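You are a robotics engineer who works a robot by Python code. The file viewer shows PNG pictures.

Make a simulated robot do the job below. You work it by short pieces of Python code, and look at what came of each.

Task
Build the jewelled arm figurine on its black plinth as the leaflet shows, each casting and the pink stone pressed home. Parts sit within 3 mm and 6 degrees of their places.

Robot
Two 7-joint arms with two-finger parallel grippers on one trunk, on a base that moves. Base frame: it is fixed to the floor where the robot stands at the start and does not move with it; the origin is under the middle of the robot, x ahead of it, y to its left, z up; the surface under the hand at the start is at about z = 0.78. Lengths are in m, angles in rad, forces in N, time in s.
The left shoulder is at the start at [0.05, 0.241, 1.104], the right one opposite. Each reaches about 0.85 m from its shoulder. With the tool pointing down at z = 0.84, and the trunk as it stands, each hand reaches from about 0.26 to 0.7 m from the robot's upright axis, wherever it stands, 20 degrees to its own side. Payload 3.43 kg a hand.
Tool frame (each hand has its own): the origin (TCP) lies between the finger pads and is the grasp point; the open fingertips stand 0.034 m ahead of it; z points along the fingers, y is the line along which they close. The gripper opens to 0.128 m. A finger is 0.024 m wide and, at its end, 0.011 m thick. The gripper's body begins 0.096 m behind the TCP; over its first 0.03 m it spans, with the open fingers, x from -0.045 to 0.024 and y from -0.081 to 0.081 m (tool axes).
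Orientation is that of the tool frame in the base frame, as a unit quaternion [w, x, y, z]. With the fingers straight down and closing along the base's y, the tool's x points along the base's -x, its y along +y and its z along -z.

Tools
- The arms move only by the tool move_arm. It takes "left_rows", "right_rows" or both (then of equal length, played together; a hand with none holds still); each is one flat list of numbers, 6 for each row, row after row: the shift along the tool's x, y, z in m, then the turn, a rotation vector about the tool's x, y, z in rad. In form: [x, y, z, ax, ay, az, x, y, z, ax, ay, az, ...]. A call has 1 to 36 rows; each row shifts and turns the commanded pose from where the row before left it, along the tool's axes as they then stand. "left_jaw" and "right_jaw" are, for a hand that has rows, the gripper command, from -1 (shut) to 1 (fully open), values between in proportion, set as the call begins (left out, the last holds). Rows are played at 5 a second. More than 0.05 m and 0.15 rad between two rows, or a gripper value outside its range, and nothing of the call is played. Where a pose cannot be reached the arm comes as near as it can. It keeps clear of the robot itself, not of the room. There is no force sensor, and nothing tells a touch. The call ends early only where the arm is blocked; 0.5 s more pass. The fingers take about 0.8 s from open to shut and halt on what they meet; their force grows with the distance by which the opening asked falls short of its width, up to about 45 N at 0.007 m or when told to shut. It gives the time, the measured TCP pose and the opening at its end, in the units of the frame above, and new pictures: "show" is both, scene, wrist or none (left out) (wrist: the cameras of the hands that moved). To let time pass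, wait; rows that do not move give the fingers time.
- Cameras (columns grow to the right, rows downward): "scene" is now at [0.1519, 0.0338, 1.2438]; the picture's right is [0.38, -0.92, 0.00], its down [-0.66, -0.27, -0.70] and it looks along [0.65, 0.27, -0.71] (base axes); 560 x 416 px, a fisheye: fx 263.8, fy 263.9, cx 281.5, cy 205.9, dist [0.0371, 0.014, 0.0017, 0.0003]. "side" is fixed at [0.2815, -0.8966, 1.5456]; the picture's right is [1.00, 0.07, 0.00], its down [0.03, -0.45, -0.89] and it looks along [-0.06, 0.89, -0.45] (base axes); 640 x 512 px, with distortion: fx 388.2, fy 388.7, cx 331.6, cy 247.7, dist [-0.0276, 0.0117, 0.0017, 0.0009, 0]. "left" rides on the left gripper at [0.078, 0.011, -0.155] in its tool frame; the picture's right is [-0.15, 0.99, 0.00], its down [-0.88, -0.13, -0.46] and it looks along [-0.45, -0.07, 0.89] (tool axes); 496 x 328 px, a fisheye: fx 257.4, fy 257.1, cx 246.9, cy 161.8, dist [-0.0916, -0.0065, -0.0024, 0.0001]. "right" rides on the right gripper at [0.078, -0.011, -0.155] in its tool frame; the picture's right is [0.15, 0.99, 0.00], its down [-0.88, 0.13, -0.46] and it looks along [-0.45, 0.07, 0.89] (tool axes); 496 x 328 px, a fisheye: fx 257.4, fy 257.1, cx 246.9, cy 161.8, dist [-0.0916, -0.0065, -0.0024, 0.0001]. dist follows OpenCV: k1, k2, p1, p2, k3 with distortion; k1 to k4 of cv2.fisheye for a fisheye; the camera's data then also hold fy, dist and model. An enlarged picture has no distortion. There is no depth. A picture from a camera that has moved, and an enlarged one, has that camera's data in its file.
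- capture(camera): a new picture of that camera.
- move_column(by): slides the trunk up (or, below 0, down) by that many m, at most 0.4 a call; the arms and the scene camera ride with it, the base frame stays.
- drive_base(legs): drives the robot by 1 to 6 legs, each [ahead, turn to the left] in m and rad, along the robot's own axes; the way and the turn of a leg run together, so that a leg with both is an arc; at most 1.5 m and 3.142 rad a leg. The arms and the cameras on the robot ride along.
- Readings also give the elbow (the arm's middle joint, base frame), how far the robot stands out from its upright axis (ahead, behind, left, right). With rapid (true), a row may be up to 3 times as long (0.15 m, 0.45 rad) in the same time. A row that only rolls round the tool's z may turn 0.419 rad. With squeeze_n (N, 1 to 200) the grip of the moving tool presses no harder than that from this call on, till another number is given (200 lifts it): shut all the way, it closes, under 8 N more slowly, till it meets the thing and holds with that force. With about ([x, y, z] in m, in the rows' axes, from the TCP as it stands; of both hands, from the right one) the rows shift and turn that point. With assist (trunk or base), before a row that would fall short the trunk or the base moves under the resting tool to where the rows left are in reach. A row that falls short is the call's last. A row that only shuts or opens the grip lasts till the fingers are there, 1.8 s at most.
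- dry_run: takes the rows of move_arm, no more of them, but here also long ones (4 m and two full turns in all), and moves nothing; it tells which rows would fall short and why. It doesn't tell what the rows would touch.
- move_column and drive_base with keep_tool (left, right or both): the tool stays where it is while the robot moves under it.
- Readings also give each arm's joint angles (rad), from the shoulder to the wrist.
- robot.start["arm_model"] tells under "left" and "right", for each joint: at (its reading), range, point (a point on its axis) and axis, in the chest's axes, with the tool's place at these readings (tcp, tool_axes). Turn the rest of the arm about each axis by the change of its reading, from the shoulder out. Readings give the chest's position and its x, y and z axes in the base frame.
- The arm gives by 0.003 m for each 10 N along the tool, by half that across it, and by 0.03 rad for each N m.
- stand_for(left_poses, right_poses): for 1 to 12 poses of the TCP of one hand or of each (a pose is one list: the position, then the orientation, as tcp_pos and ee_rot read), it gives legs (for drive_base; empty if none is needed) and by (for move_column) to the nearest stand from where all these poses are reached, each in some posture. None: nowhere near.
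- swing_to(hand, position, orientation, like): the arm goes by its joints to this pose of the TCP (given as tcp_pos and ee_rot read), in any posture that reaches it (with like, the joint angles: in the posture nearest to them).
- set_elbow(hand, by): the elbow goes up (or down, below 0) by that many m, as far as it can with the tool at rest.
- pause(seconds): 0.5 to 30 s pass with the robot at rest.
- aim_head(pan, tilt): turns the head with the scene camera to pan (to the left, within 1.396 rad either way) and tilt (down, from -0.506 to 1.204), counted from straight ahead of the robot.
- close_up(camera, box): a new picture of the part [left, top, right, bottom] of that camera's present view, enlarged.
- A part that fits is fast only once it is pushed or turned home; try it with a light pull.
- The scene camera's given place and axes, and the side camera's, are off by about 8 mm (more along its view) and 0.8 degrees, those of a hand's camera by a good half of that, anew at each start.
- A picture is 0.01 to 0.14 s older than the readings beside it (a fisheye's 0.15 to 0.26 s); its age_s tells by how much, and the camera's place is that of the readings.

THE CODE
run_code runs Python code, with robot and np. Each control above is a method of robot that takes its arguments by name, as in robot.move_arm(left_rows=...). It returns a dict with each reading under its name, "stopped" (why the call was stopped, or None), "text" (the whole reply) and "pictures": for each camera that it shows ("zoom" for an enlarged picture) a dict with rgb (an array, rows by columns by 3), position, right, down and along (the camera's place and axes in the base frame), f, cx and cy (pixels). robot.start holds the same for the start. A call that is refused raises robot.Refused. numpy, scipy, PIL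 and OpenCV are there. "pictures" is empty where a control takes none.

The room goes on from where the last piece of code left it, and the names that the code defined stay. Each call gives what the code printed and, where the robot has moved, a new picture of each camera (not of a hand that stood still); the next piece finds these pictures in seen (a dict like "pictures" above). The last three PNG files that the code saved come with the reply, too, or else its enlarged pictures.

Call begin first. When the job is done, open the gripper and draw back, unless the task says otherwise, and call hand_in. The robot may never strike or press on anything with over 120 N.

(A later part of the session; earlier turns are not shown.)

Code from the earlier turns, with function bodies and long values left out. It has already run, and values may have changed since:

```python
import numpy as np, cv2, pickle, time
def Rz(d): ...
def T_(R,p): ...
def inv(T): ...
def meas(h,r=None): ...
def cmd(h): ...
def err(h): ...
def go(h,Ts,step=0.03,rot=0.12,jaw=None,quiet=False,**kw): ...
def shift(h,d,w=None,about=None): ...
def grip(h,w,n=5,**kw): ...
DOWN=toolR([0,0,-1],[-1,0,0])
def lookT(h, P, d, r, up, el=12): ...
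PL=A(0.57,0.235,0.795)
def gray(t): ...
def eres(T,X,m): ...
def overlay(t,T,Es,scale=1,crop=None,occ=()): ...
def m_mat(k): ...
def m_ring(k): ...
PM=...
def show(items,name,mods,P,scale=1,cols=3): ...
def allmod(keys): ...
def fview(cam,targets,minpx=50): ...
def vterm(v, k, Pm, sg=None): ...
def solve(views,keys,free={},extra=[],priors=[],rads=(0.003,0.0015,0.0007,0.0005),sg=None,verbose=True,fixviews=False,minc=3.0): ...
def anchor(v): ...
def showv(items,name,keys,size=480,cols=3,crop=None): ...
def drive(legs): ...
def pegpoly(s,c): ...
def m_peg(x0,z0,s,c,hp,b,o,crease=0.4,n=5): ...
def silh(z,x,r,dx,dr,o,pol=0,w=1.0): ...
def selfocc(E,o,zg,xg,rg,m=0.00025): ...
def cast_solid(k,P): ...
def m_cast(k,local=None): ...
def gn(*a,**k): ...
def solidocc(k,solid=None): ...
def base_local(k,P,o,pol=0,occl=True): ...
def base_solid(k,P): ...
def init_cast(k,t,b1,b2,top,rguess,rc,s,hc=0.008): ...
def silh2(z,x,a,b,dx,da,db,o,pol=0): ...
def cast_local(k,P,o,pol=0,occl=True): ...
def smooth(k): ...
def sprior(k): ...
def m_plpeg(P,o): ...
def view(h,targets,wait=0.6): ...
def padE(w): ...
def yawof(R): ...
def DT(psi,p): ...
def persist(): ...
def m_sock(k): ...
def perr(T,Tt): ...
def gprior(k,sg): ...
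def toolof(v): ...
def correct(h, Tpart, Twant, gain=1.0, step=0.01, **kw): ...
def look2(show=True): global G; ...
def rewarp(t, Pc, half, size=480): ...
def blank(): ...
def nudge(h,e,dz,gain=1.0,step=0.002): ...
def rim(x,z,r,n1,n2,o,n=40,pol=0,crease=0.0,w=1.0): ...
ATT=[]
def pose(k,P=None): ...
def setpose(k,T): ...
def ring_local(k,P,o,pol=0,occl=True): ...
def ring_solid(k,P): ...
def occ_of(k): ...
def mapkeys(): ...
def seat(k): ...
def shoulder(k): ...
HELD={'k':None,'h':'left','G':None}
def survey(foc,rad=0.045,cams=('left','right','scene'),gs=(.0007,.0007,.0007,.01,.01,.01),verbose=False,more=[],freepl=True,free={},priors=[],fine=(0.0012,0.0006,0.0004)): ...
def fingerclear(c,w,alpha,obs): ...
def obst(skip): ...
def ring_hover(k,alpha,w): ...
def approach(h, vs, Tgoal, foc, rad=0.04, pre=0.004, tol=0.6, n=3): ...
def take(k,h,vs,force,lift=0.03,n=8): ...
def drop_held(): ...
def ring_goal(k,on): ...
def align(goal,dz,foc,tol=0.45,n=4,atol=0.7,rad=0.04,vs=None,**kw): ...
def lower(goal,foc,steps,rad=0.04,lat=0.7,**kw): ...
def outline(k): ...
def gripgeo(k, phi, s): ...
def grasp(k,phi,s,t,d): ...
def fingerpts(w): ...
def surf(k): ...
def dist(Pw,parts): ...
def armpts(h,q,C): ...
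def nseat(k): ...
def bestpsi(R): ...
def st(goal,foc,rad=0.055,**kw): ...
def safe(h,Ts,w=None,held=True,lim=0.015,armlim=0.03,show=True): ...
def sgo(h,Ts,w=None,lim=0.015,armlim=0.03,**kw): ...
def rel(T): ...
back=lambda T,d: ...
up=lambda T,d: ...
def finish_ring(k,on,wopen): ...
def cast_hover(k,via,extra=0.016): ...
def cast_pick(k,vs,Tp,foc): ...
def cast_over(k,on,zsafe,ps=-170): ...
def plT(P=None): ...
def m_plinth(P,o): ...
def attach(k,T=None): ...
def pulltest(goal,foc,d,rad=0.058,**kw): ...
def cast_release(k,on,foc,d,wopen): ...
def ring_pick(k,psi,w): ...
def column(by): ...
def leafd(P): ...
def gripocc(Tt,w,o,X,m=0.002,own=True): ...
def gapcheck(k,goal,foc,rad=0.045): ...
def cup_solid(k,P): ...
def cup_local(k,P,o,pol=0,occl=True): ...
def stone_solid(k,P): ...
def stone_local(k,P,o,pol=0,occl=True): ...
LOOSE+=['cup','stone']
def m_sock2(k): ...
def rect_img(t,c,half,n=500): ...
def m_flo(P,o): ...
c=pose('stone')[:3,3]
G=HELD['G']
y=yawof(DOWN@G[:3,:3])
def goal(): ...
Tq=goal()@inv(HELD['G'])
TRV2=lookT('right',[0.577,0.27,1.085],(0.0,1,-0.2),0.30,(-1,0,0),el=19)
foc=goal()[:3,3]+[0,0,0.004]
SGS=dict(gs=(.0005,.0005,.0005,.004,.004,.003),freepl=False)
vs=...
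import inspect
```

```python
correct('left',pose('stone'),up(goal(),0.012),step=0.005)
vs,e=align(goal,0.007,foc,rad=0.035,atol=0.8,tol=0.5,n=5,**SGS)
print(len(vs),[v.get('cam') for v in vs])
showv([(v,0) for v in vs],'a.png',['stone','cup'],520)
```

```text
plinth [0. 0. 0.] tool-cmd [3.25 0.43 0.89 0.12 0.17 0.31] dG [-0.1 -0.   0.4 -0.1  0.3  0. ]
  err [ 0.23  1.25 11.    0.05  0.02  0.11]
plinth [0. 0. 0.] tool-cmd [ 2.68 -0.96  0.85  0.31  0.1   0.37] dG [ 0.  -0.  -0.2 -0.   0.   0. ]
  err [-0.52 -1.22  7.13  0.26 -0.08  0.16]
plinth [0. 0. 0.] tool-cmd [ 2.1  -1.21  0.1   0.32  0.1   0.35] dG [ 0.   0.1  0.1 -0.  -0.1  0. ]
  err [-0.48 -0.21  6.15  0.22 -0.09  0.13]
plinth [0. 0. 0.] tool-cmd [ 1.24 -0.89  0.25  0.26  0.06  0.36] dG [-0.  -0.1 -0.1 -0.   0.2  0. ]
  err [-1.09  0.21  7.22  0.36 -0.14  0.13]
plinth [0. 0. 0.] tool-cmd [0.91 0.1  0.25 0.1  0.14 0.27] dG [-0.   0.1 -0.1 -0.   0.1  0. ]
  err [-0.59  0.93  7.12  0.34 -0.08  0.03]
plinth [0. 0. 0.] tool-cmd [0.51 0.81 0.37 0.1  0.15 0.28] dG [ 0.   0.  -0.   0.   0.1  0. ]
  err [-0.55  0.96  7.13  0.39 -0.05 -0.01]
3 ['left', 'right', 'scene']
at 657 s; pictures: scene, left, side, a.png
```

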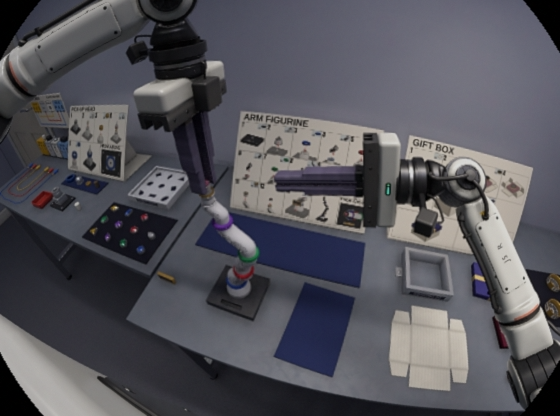

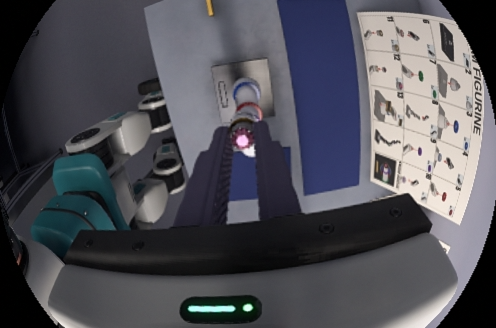

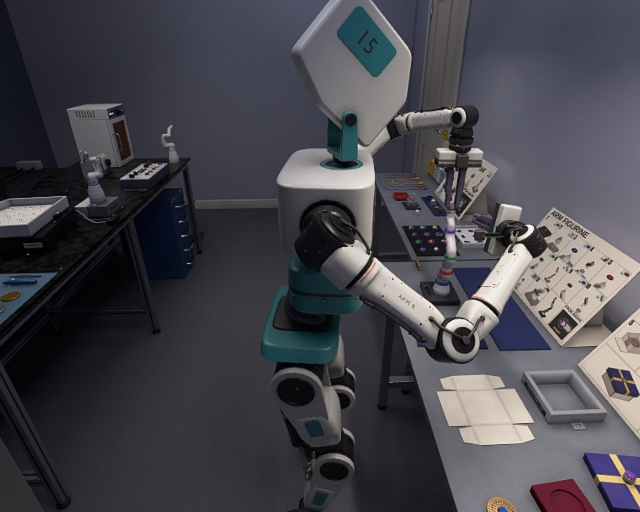

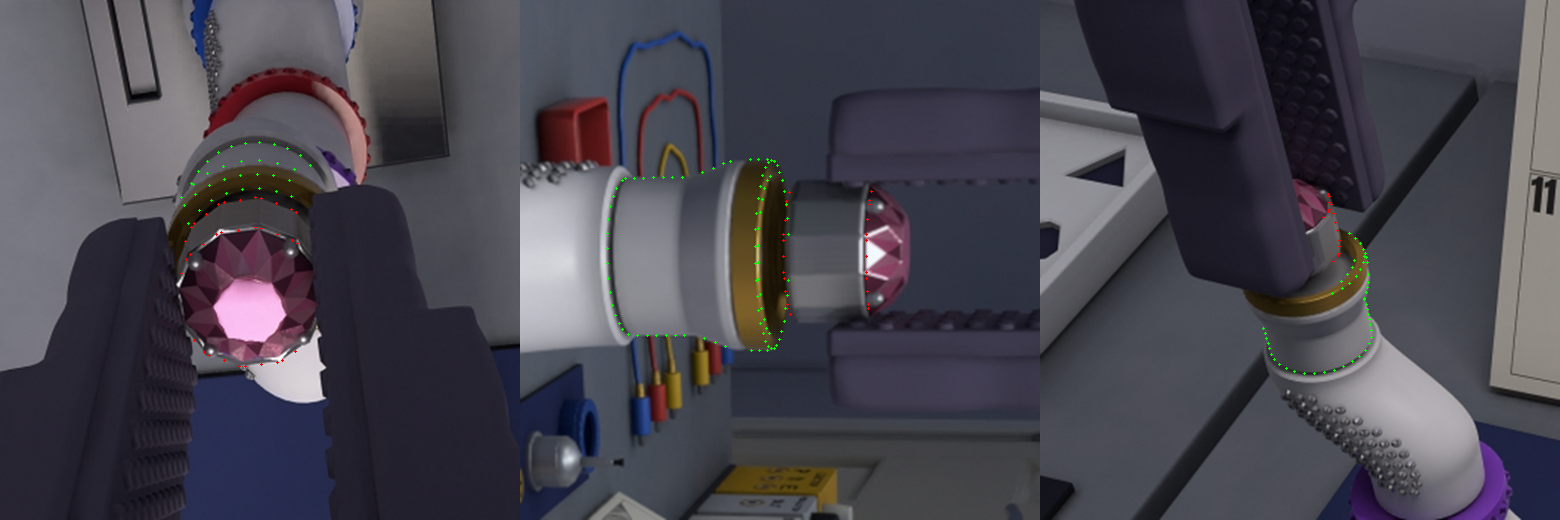

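```python
nudge('left',e*0.7,-0.0008); vs,e=st(goal,foc,0.035,**SGS)
for i in range(3):
    if np.hypot(*e[:2])<0.45: break
    nudge('left',e*0.7,(5.5-e[2])/1000*0.5); vs,e=st(goal,foc,0.035,**SGS)
showv([(v,0) for v in vs],'a.png',['stone','cup'],520)
```

```text
plinth [0. 0. 0.] tool-cmd [0.47 0.52 0.21 0.11 0.14 0.27] dG [-0.   0.   0.   0.   0.1  0. ]
  err [-0.19 -0.01  6.16  0.48 -0.04 -0.06]
at 658 s; pictures: scene, side, a.png
```

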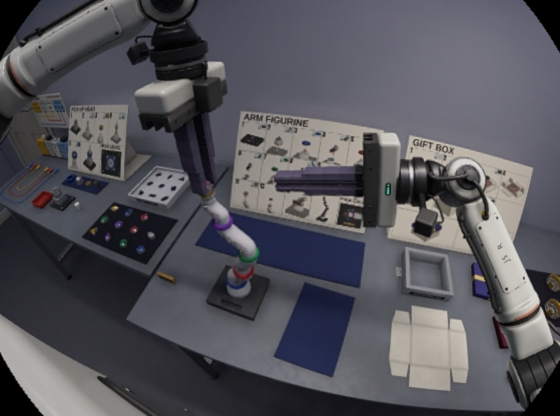

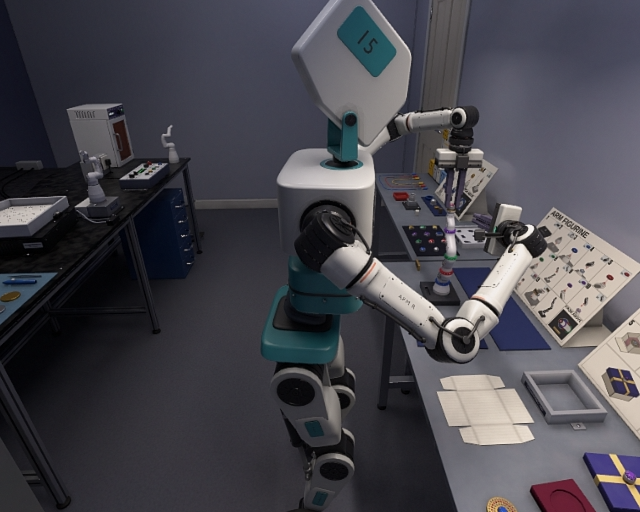

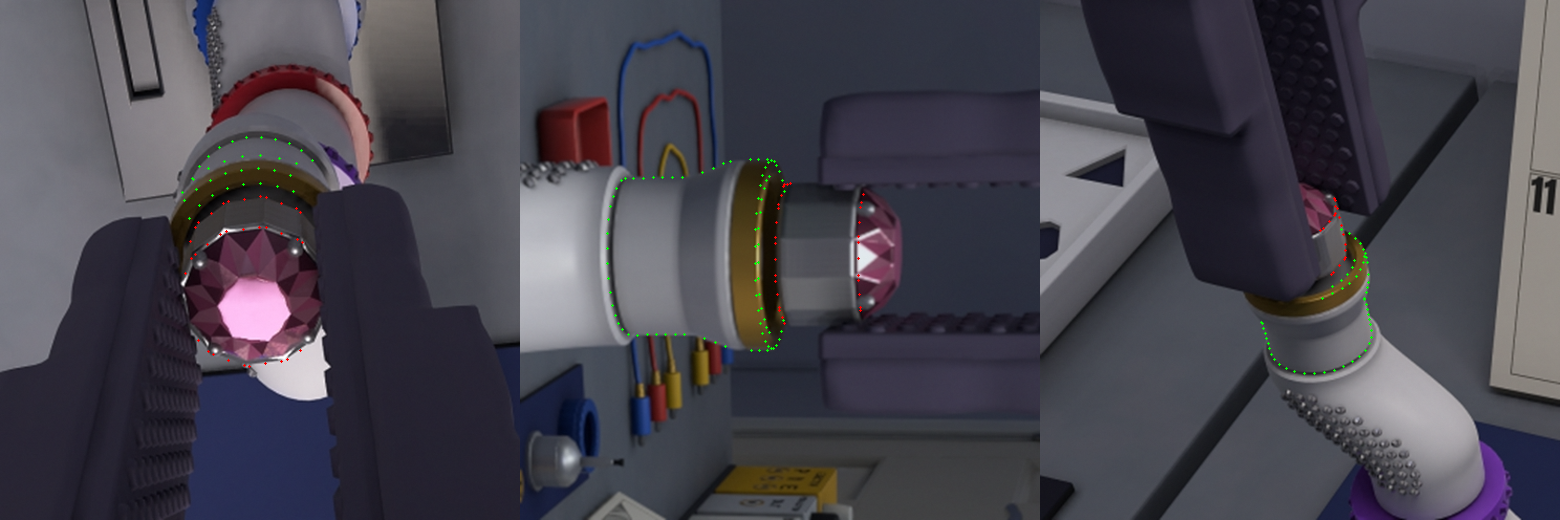

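```python
vs,e,ok=lower(goal,foc,[0.0045,0.002,0.0],rad=0.035,lat=0.35,**SGS)
print(ok,err('left').round(2))
showv([(v,0) for v in vs],'a.png',['stone','cup'],520)
```

```text
plinth [0. 0. 0.] tool-cmd [ 0.21 -0.73  0.66  0.33  0.11  0.38] dG [-0.2 -0.1  0.8  0.1 -0.   0. ]
  want 4.5 err [-0.48 -1.29  4.18  0.7   0.04  0.03]
plinth [0. 0. 0.] tool-cmd [ 0.25 -1.17  0.76  0.31  0.13  0.38] dG [ 0.1  0.  -0.  -0.  -0.1  0. ]
  want 2.0 err [-0.25 -1.23  2.13  0.6   0.01  0.04]
plinth [0. 0. 0.] tool-cmd [-0.02 -1.36  0.57  0.37  0.23  0.33] dG [ 0.2 -0.1 -0.2  0.1  0.1  0. ]
  want 0.0 err [-0.59 -0.72  0.05  0.79  0.19 -0.02]
True [-0.31 -0.59  0.08  0.27  0.15  0.37]
at 661 s; pictures: scene, left, side, a.png
```

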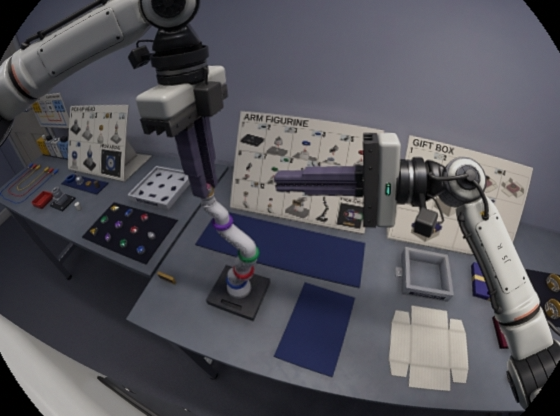

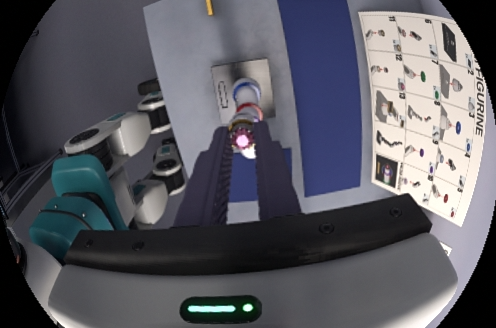

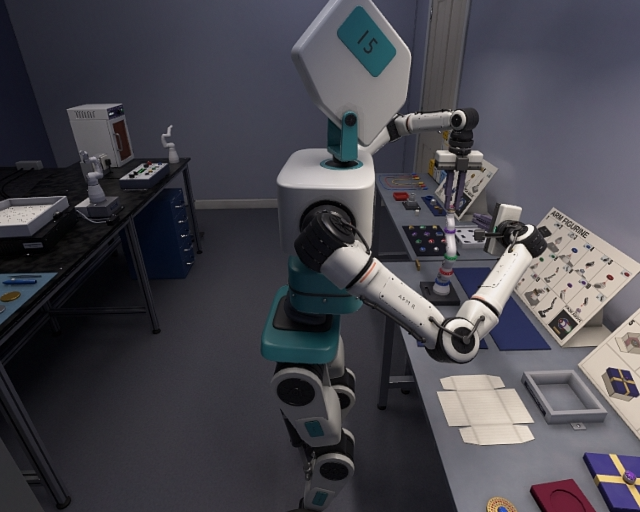

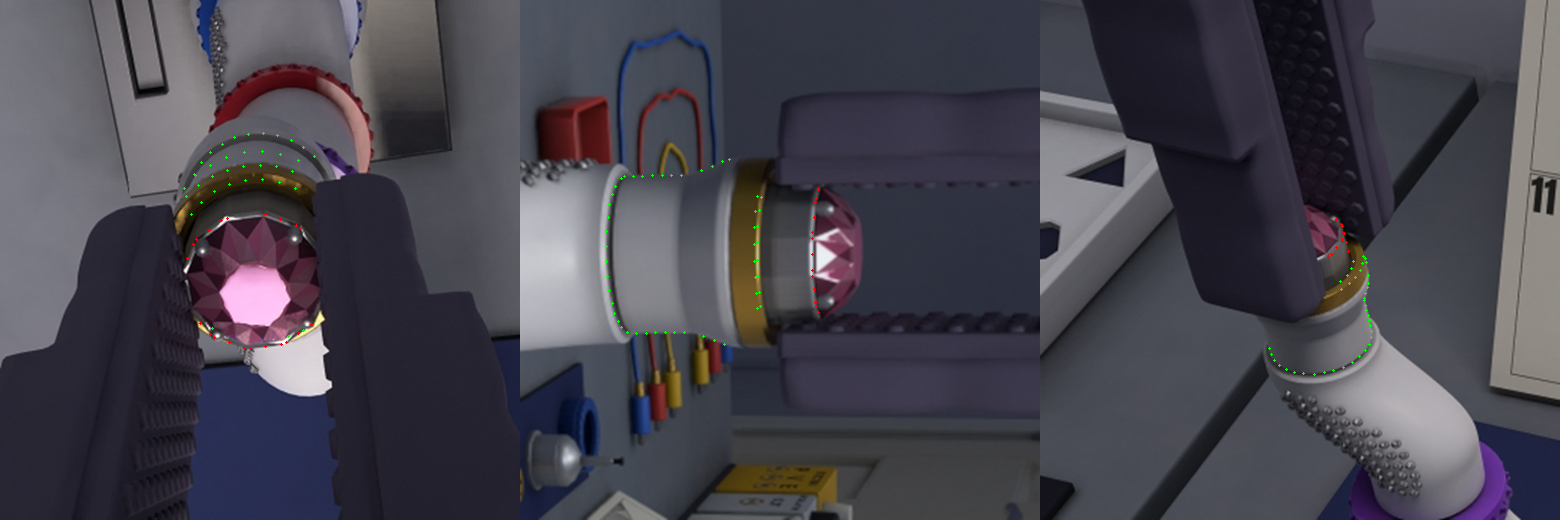

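```python
C0=cmd('left').copy()
nudge('left',e*0.6,-0.0025); vs,e=st(goal,foc,0.035,**SGS); print(err('left').round(2))
nudge('left',e*0.3,-0.0025); vs,e=st(goal,foc,0.035,**SGS); print(err('left').round(2))
showv([(v,0) for v in vs],'a.png',['stone','cup'],520)
```

```text
plinth [0. 0. 0.] tool-cmd [ 0.17 -0.72  2.71  0.2   0.15  0.3 ] dG [ 0.   0.1 -0.2 -0.1  0.1  0. ]
  err [ 0.14  0.27 -0.13  0.71  0.05 -0.07]
[ 0.23 -0.72  1.88  0.19  0.07  0.37]
plinth [0. 0. 0.] tool-cmd [ 0.29 -0.67  5.35  0.22  0.12  0.32] dG [ 0.  -0.   0.1 -0.   0.1  0. ]
  err [ 0.23  0.28 -0.12  0.84 -0.   -0.07]
[ 0.48 -0.54  4.28  0.19  0.07  0.37]
at 664 s; pictures: scene, side, a.png
```

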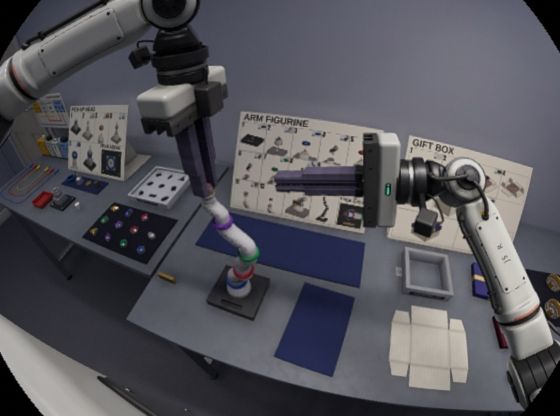

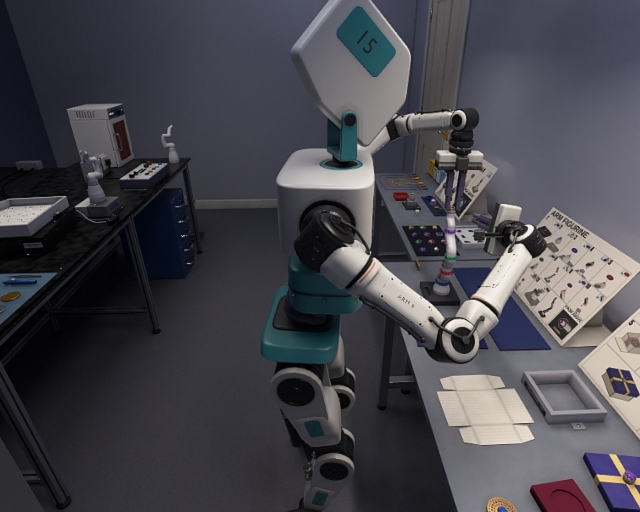

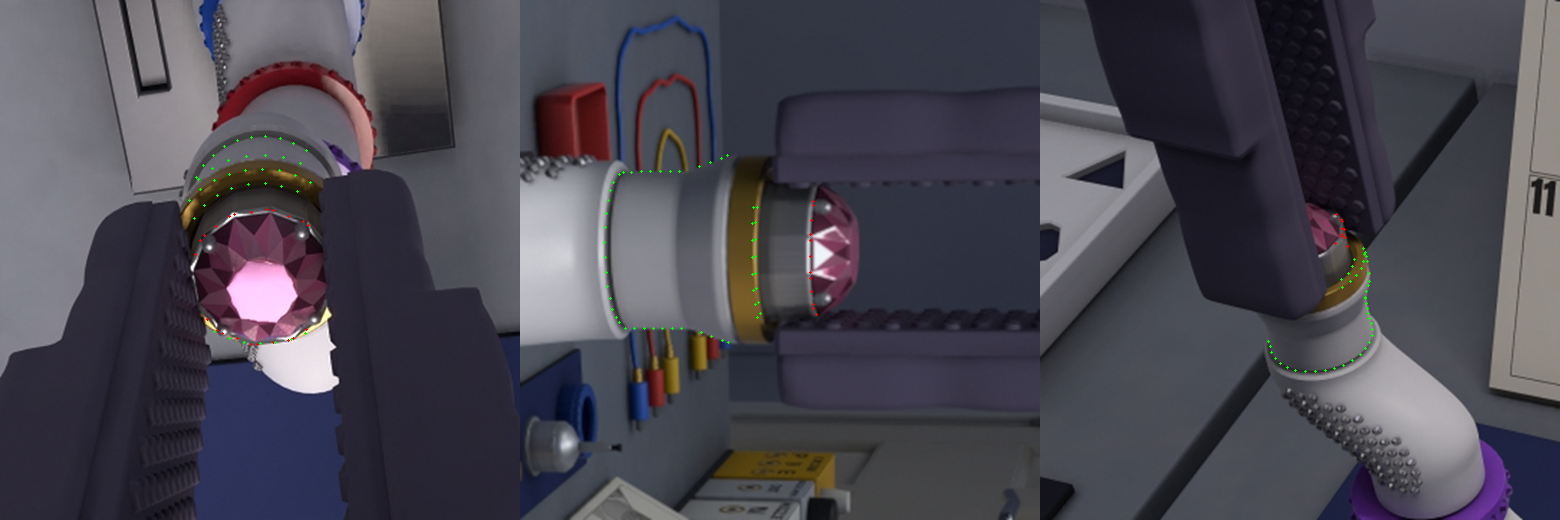

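```python
nudge('left',e*0,-0.0015); vs,e=st(goal,foc,0.035,**SGS); print(err('left').round(2))
nudge('left',e*0,0.0062); vs,e=st(goal,foc,0.035,**SGS); print(err('left').round(2))
vs0=vs
showv([(v,0) for v in vs],'a.png',['stone','cup'],520)
```

```text
plinth [0. 0. 0.] tool-cmd [ 0.15 -0.59  6.73  0.18  0.06  0.3 ] dG [-0.1  0.  -0.1 -0.1  0.1  0. ]
  err [ 0.17  0.28 -0.16  0.91 -0.13 -0.11]
[ 0.38 -0.54  5.78  0.19  0.07  0.37]
plinth [0. 0. 0.] tool-cmd [ 0.22 -0.58  0.73  0.23  0.18  0.34] dG [-0.1  0.   0.2 -0.   0.2  0. ]
  err [ 0.16  0.24 -0.16  1.11 -0.03 -0.09]
[ 0.48 -0.24 -0.42  0.11  0.15  0.37]
at 666 s; pictures: scene, side, a.png
```

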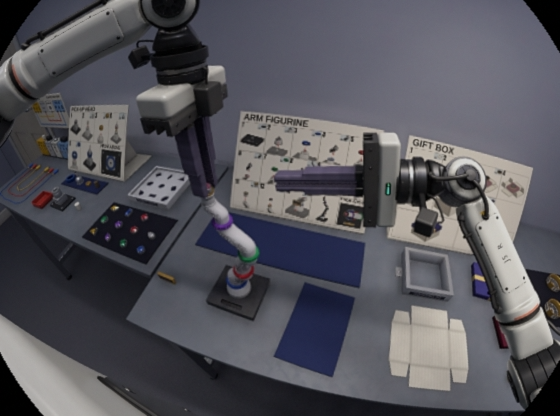

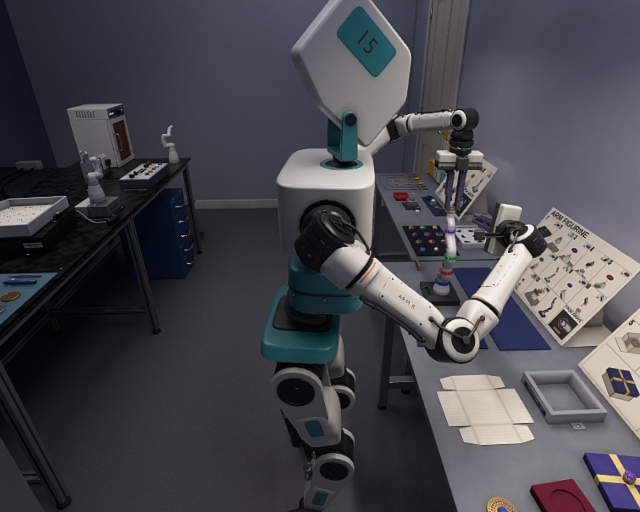

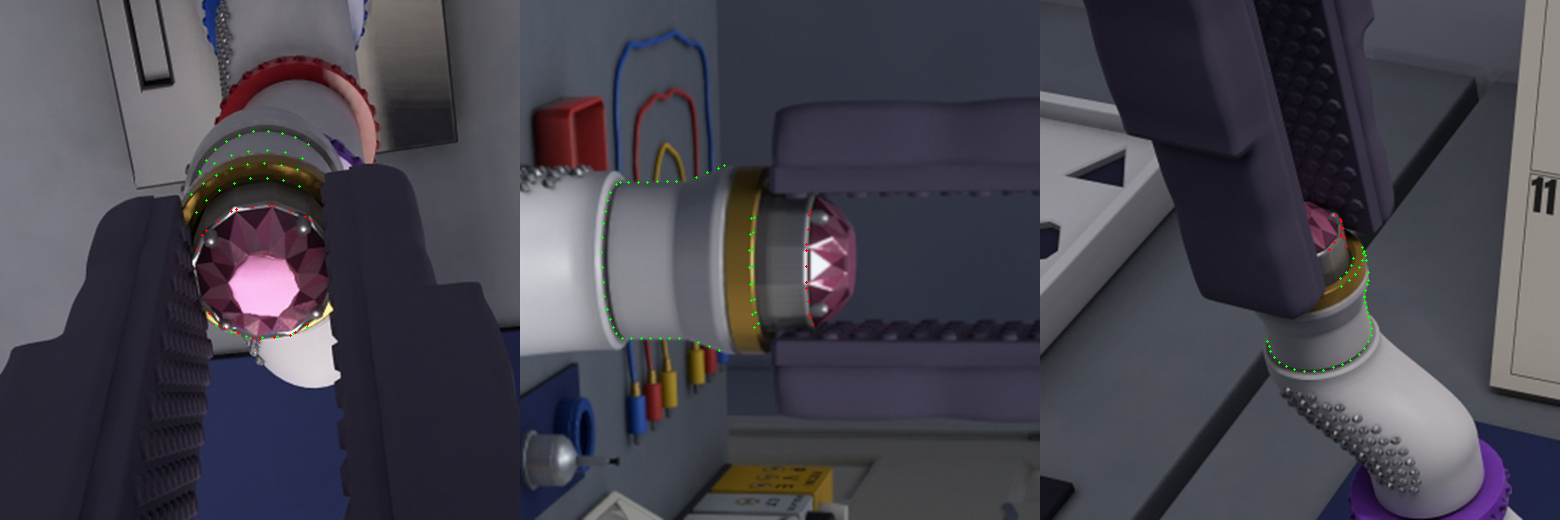

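```python
nudge('left',e*0,0.0016); vs,e=st(goal,foc,0.035,**SGS); print(err('left').round(2))
showv([(v,0) for v in vs],'a.png',['stone','cup'],520)
```

```text
plinth [0. 0. 0.] tool-cmd [ 0.23 -0.61 -1.05  0.2   0.13  0.31] dG [ 0.1 -0.  -0.2 -0.   0.2  0. ]
  err [ 0.2   0.25 -0.16  1.24 -0.11 -0.14]
[ 0.28 -0.34 -2.02  0.11 -0.02  0.37]
at 667 s; pictures: scene, side, a.png
```

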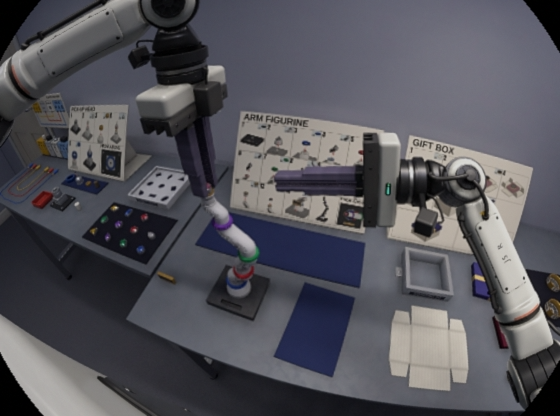

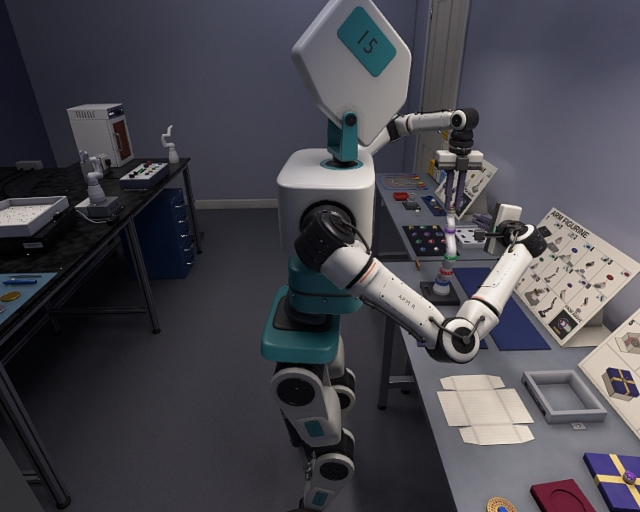

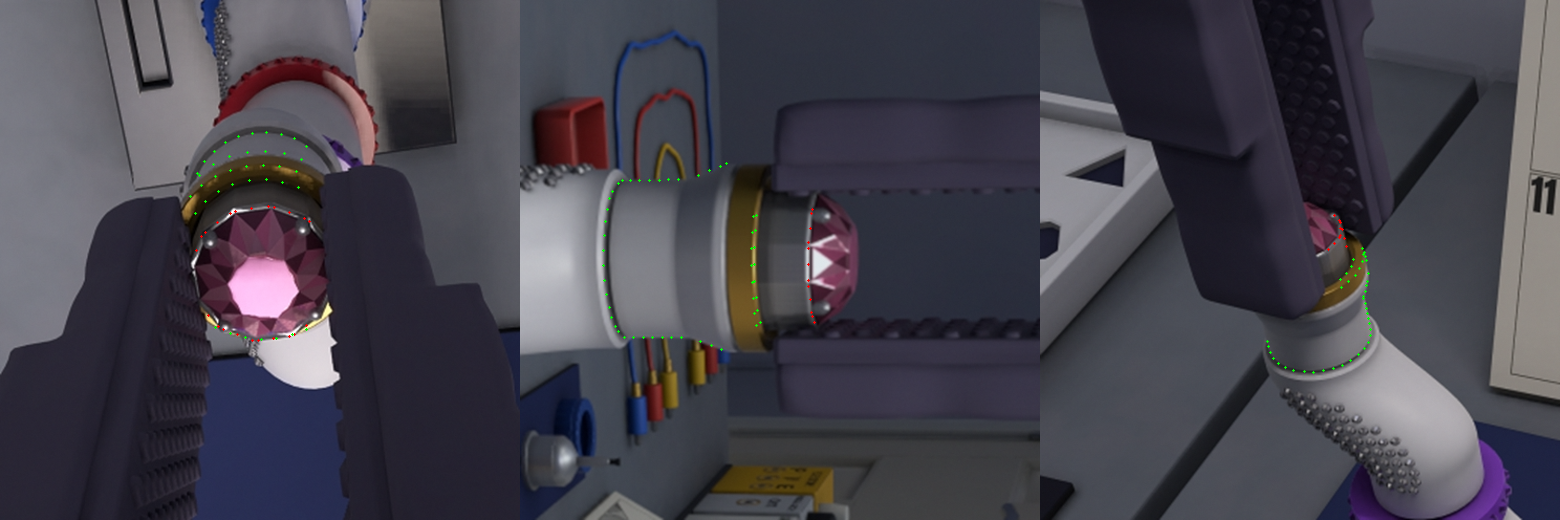

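```python
nudge('left',e*0,0.0007); vs,e=st(goal,foc,0.035,**SGS); print(err('left').round(2))
vp=vs
nudge('left',e*0,-0.0023-0.0045); vs,e=st(goal,foc,0.035,**SGS); print(err('left').round(2))
nudge('left',e*0,0.0043); vs,e=st(goal,foc,0.035,**SGS); print(err('left').round(2))
showv([(v,0) for v in vp]+[(v,0) for v in vs],'a.png',['stone','cup'],420)
```

```text
plinth [0. 0. 0.] tool-cmd [ 0.41 -0.46 -1.57  0.19  0.14  0.32] dG [-0.  -0.   0.2 -0.   0.2  0. ]
  err [ 0.36  0.38 -0.14  1.41 -0.1  -0.13]
[ 0.68  0.36 -0.52  0.11  0.15  0.37]
plinth [0. 0. 0.] tool-cmd [ 0.11 -0.52  5.39  0.26 -0.09  0.37] dG [-0.  -0.   0.1 -0.   0.2  0. ]
  err [ 0.17  0.35 -0.1   1.64 -0.34 -0.1 ]
[ 0.18 -0.24  6.08  0.19 -0.1   0.29]
plinth [0. 0. 0.] tool-cmd [ 0.44 -0.61  0.91  0.25  0.14  0.35] dG [ 0.1  0.  -0.2  0.   0.2  0. ]
  err [ 0.36  0.37 -0.07  1.83 -0.07 -0.13]
[ 0.68 -0.24  1.88  0.19  0.07  0.29]
at 671 s; pictures: scene, side, a.png
```

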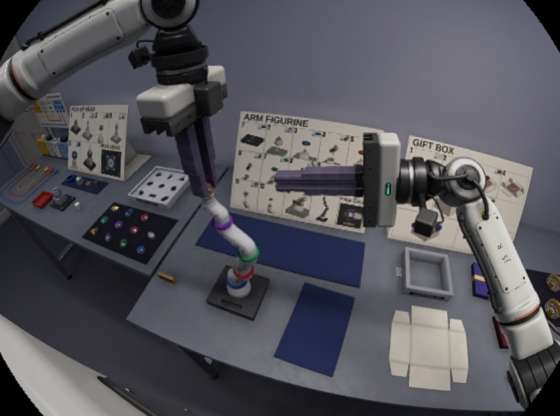

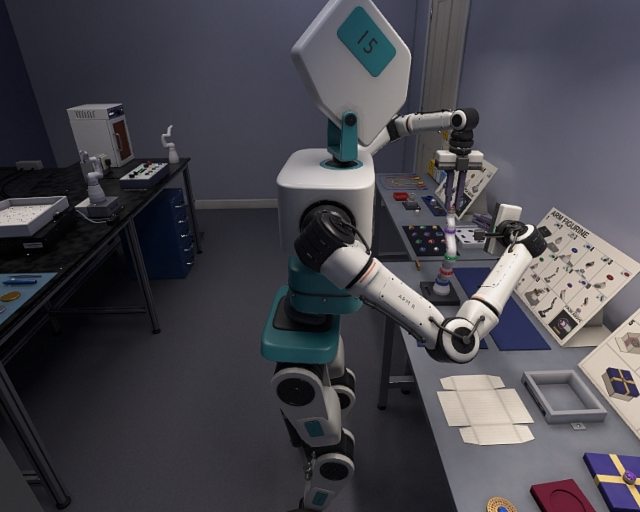

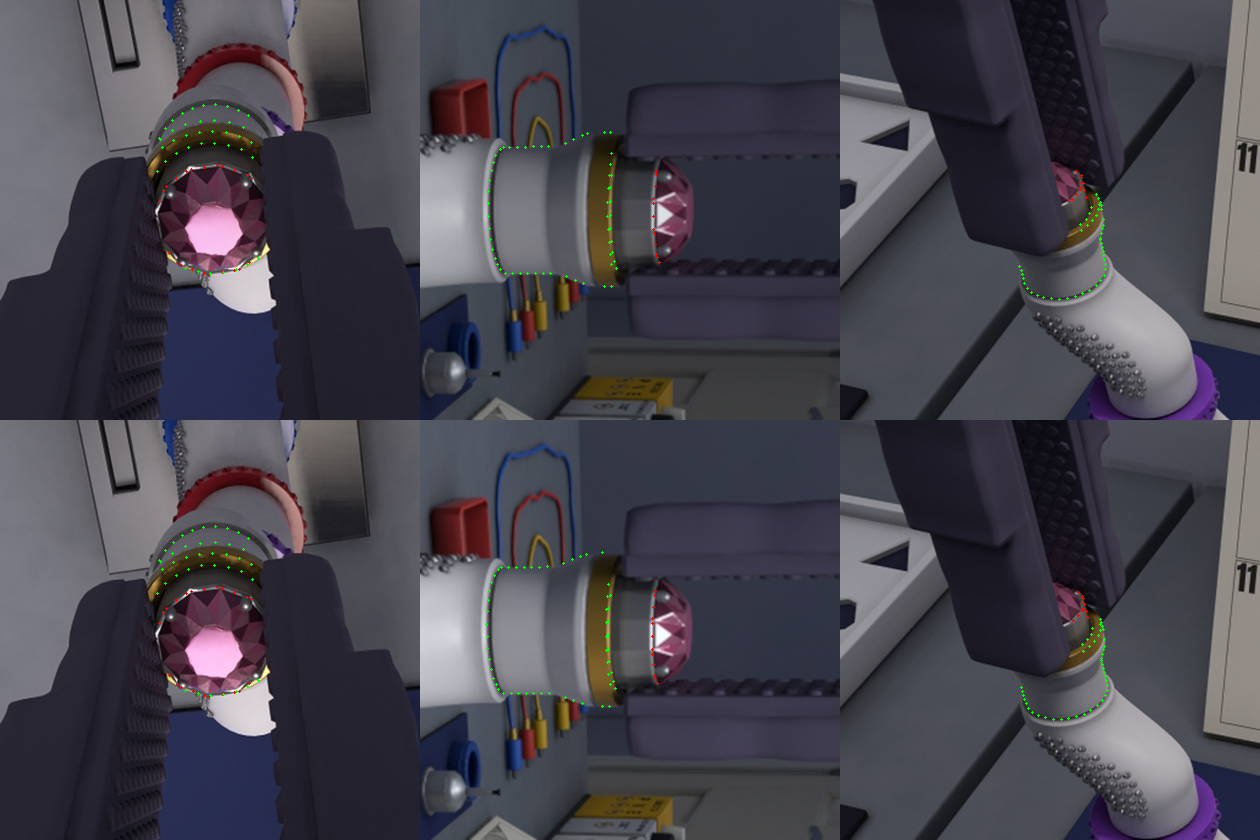

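```python
PM['plt'][:]=0
grip('left',0.036); drop_held()
go('left',shift('left',[0,0,0.035]),step=0.007)
attach('stone',goal())
print(ATT, LOOSE)
vs=[view('left',[(foc,0.035)]),view('right',[(foc,0.035),(PL,0.09)],wait=0),fview('scene',[(foc,0.035),(PL,0.09)])]
showv([(v,0) for v in vs],'a.png',[],520)
```

```text
left width 0.0362 err [ 0.48  0.76 -1.02  0.11  0.14 -0.04]
left at [0.5777 0.2681 1.1631] err [ 0.68 -2.24  0.28  0.11  0.14 -0.04] w 0.0362
['c2', 'blue', 'c4', 'red', 'c6', 'green', 'c8', 'purple', 'c10', 'cup', 'stone'] []
at 675 s; pictures: scene, left, side, a.png
```

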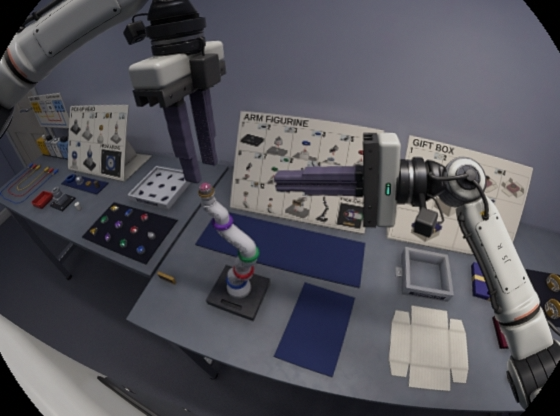

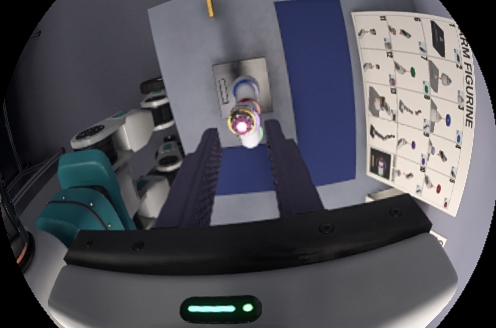

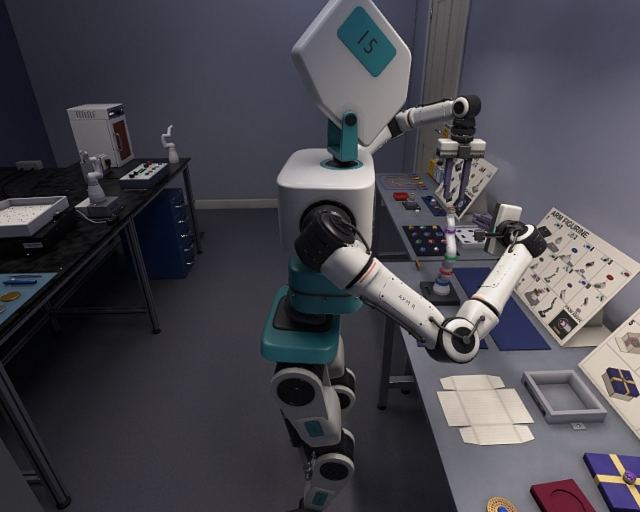

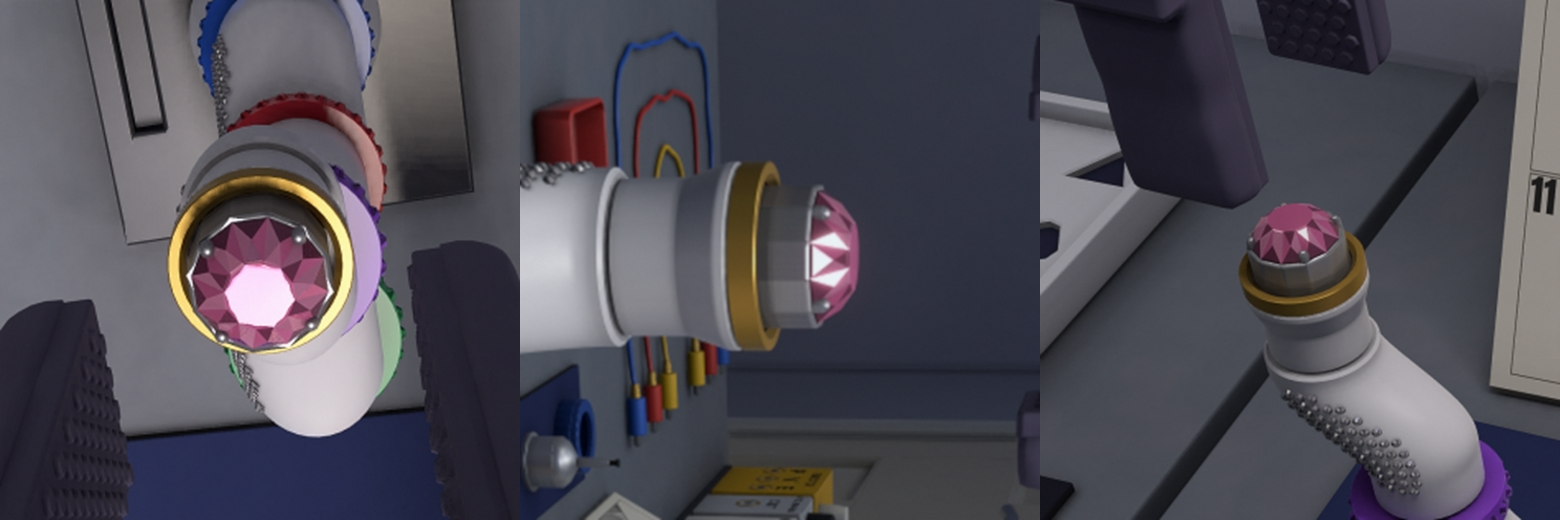

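```python
persist()
names=[k for k,v in globals().items() if callable(v) and getattr(v,'__module__',None) in (None,'__main__',globals().get('__name__')) and hasattr(v,'__code__')]
print(names)
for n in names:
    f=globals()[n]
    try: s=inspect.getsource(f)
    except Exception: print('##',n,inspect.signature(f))
blank()
```

```text
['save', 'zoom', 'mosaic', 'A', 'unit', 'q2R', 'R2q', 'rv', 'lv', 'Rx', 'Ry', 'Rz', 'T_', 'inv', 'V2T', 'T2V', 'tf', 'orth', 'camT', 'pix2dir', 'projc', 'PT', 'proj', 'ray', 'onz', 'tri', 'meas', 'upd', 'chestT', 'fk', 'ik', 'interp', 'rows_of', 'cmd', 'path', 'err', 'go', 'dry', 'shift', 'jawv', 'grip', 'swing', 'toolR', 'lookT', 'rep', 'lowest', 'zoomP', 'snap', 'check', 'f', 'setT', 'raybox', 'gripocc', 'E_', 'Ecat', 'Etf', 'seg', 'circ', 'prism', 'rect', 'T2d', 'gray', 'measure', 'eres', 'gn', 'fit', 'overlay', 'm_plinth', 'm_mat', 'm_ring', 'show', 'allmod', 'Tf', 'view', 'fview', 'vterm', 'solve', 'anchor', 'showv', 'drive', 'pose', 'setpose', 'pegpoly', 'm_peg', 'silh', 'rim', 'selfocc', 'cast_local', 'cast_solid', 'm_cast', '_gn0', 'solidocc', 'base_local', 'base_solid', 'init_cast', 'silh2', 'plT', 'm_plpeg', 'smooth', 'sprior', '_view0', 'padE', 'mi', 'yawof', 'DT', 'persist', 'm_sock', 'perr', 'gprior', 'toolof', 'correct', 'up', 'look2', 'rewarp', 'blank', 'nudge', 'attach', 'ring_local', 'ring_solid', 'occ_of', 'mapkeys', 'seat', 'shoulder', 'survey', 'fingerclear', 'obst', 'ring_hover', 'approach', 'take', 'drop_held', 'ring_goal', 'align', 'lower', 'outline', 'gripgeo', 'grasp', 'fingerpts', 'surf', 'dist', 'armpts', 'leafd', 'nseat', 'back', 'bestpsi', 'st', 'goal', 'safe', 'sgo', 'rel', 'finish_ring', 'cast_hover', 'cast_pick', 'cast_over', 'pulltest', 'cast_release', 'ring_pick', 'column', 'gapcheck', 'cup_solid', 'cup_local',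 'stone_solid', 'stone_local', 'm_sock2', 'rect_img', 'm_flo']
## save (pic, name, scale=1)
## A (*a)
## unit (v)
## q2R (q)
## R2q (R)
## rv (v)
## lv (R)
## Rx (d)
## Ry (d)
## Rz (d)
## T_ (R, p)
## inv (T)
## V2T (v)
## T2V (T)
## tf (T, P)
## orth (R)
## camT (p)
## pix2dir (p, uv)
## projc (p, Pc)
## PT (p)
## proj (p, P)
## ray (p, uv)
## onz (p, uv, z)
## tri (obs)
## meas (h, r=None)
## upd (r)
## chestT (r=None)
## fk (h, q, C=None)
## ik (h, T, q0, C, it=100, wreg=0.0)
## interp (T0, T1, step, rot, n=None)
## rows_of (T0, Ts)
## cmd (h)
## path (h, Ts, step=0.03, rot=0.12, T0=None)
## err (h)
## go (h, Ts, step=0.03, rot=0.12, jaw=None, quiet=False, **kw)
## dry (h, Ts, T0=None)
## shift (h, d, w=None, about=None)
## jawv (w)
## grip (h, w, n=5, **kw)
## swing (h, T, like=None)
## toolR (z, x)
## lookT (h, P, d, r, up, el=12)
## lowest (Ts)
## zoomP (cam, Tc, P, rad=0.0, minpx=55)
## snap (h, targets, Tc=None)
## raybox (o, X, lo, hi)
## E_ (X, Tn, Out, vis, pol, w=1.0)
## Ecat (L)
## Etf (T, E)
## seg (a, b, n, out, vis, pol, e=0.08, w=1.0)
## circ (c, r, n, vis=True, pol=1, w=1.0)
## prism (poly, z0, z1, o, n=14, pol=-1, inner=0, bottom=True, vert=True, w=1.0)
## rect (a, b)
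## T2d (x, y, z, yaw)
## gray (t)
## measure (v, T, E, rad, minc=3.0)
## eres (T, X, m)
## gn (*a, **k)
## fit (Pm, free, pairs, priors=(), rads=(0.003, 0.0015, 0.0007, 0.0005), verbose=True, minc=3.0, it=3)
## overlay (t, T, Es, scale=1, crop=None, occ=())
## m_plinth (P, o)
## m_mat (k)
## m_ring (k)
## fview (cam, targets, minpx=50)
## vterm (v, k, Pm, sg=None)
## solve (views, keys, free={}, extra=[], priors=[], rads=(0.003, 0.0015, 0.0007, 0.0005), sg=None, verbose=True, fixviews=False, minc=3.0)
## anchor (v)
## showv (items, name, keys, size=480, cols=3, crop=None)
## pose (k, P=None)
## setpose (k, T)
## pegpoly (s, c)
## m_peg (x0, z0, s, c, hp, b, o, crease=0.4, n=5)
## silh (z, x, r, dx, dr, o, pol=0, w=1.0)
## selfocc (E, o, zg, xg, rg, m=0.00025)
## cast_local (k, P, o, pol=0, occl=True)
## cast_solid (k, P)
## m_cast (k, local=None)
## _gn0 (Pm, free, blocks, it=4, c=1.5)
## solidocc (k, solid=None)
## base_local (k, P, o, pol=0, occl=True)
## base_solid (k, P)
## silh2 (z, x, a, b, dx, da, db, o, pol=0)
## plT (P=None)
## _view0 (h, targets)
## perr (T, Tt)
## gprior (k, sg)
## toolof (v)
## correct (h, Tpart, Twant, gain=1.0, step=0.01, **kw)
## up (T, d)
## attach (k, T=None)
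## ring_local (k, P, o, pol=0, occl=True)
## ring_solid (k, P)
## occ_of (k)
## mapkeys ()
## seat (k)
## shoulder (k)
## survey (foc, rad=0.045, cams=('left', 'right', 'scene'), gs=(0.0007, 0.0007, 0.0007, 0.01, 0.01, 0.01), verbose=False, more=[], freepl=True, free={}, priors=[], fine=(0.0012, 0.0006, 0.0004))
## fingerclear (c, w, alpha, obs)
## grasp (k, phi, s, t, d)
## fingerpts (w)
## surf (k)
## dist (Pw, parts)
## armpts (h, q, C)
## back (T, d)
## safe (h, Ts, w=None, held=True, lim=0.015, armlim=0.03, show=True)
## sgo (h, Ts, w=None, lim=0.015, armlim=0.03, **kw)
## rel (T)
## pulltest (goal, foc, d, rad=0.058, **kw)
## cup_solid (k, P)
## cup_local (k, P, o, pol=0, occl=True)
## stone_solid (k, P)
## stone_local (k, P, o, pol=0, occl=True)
at 675 s; pictures: a.png
```

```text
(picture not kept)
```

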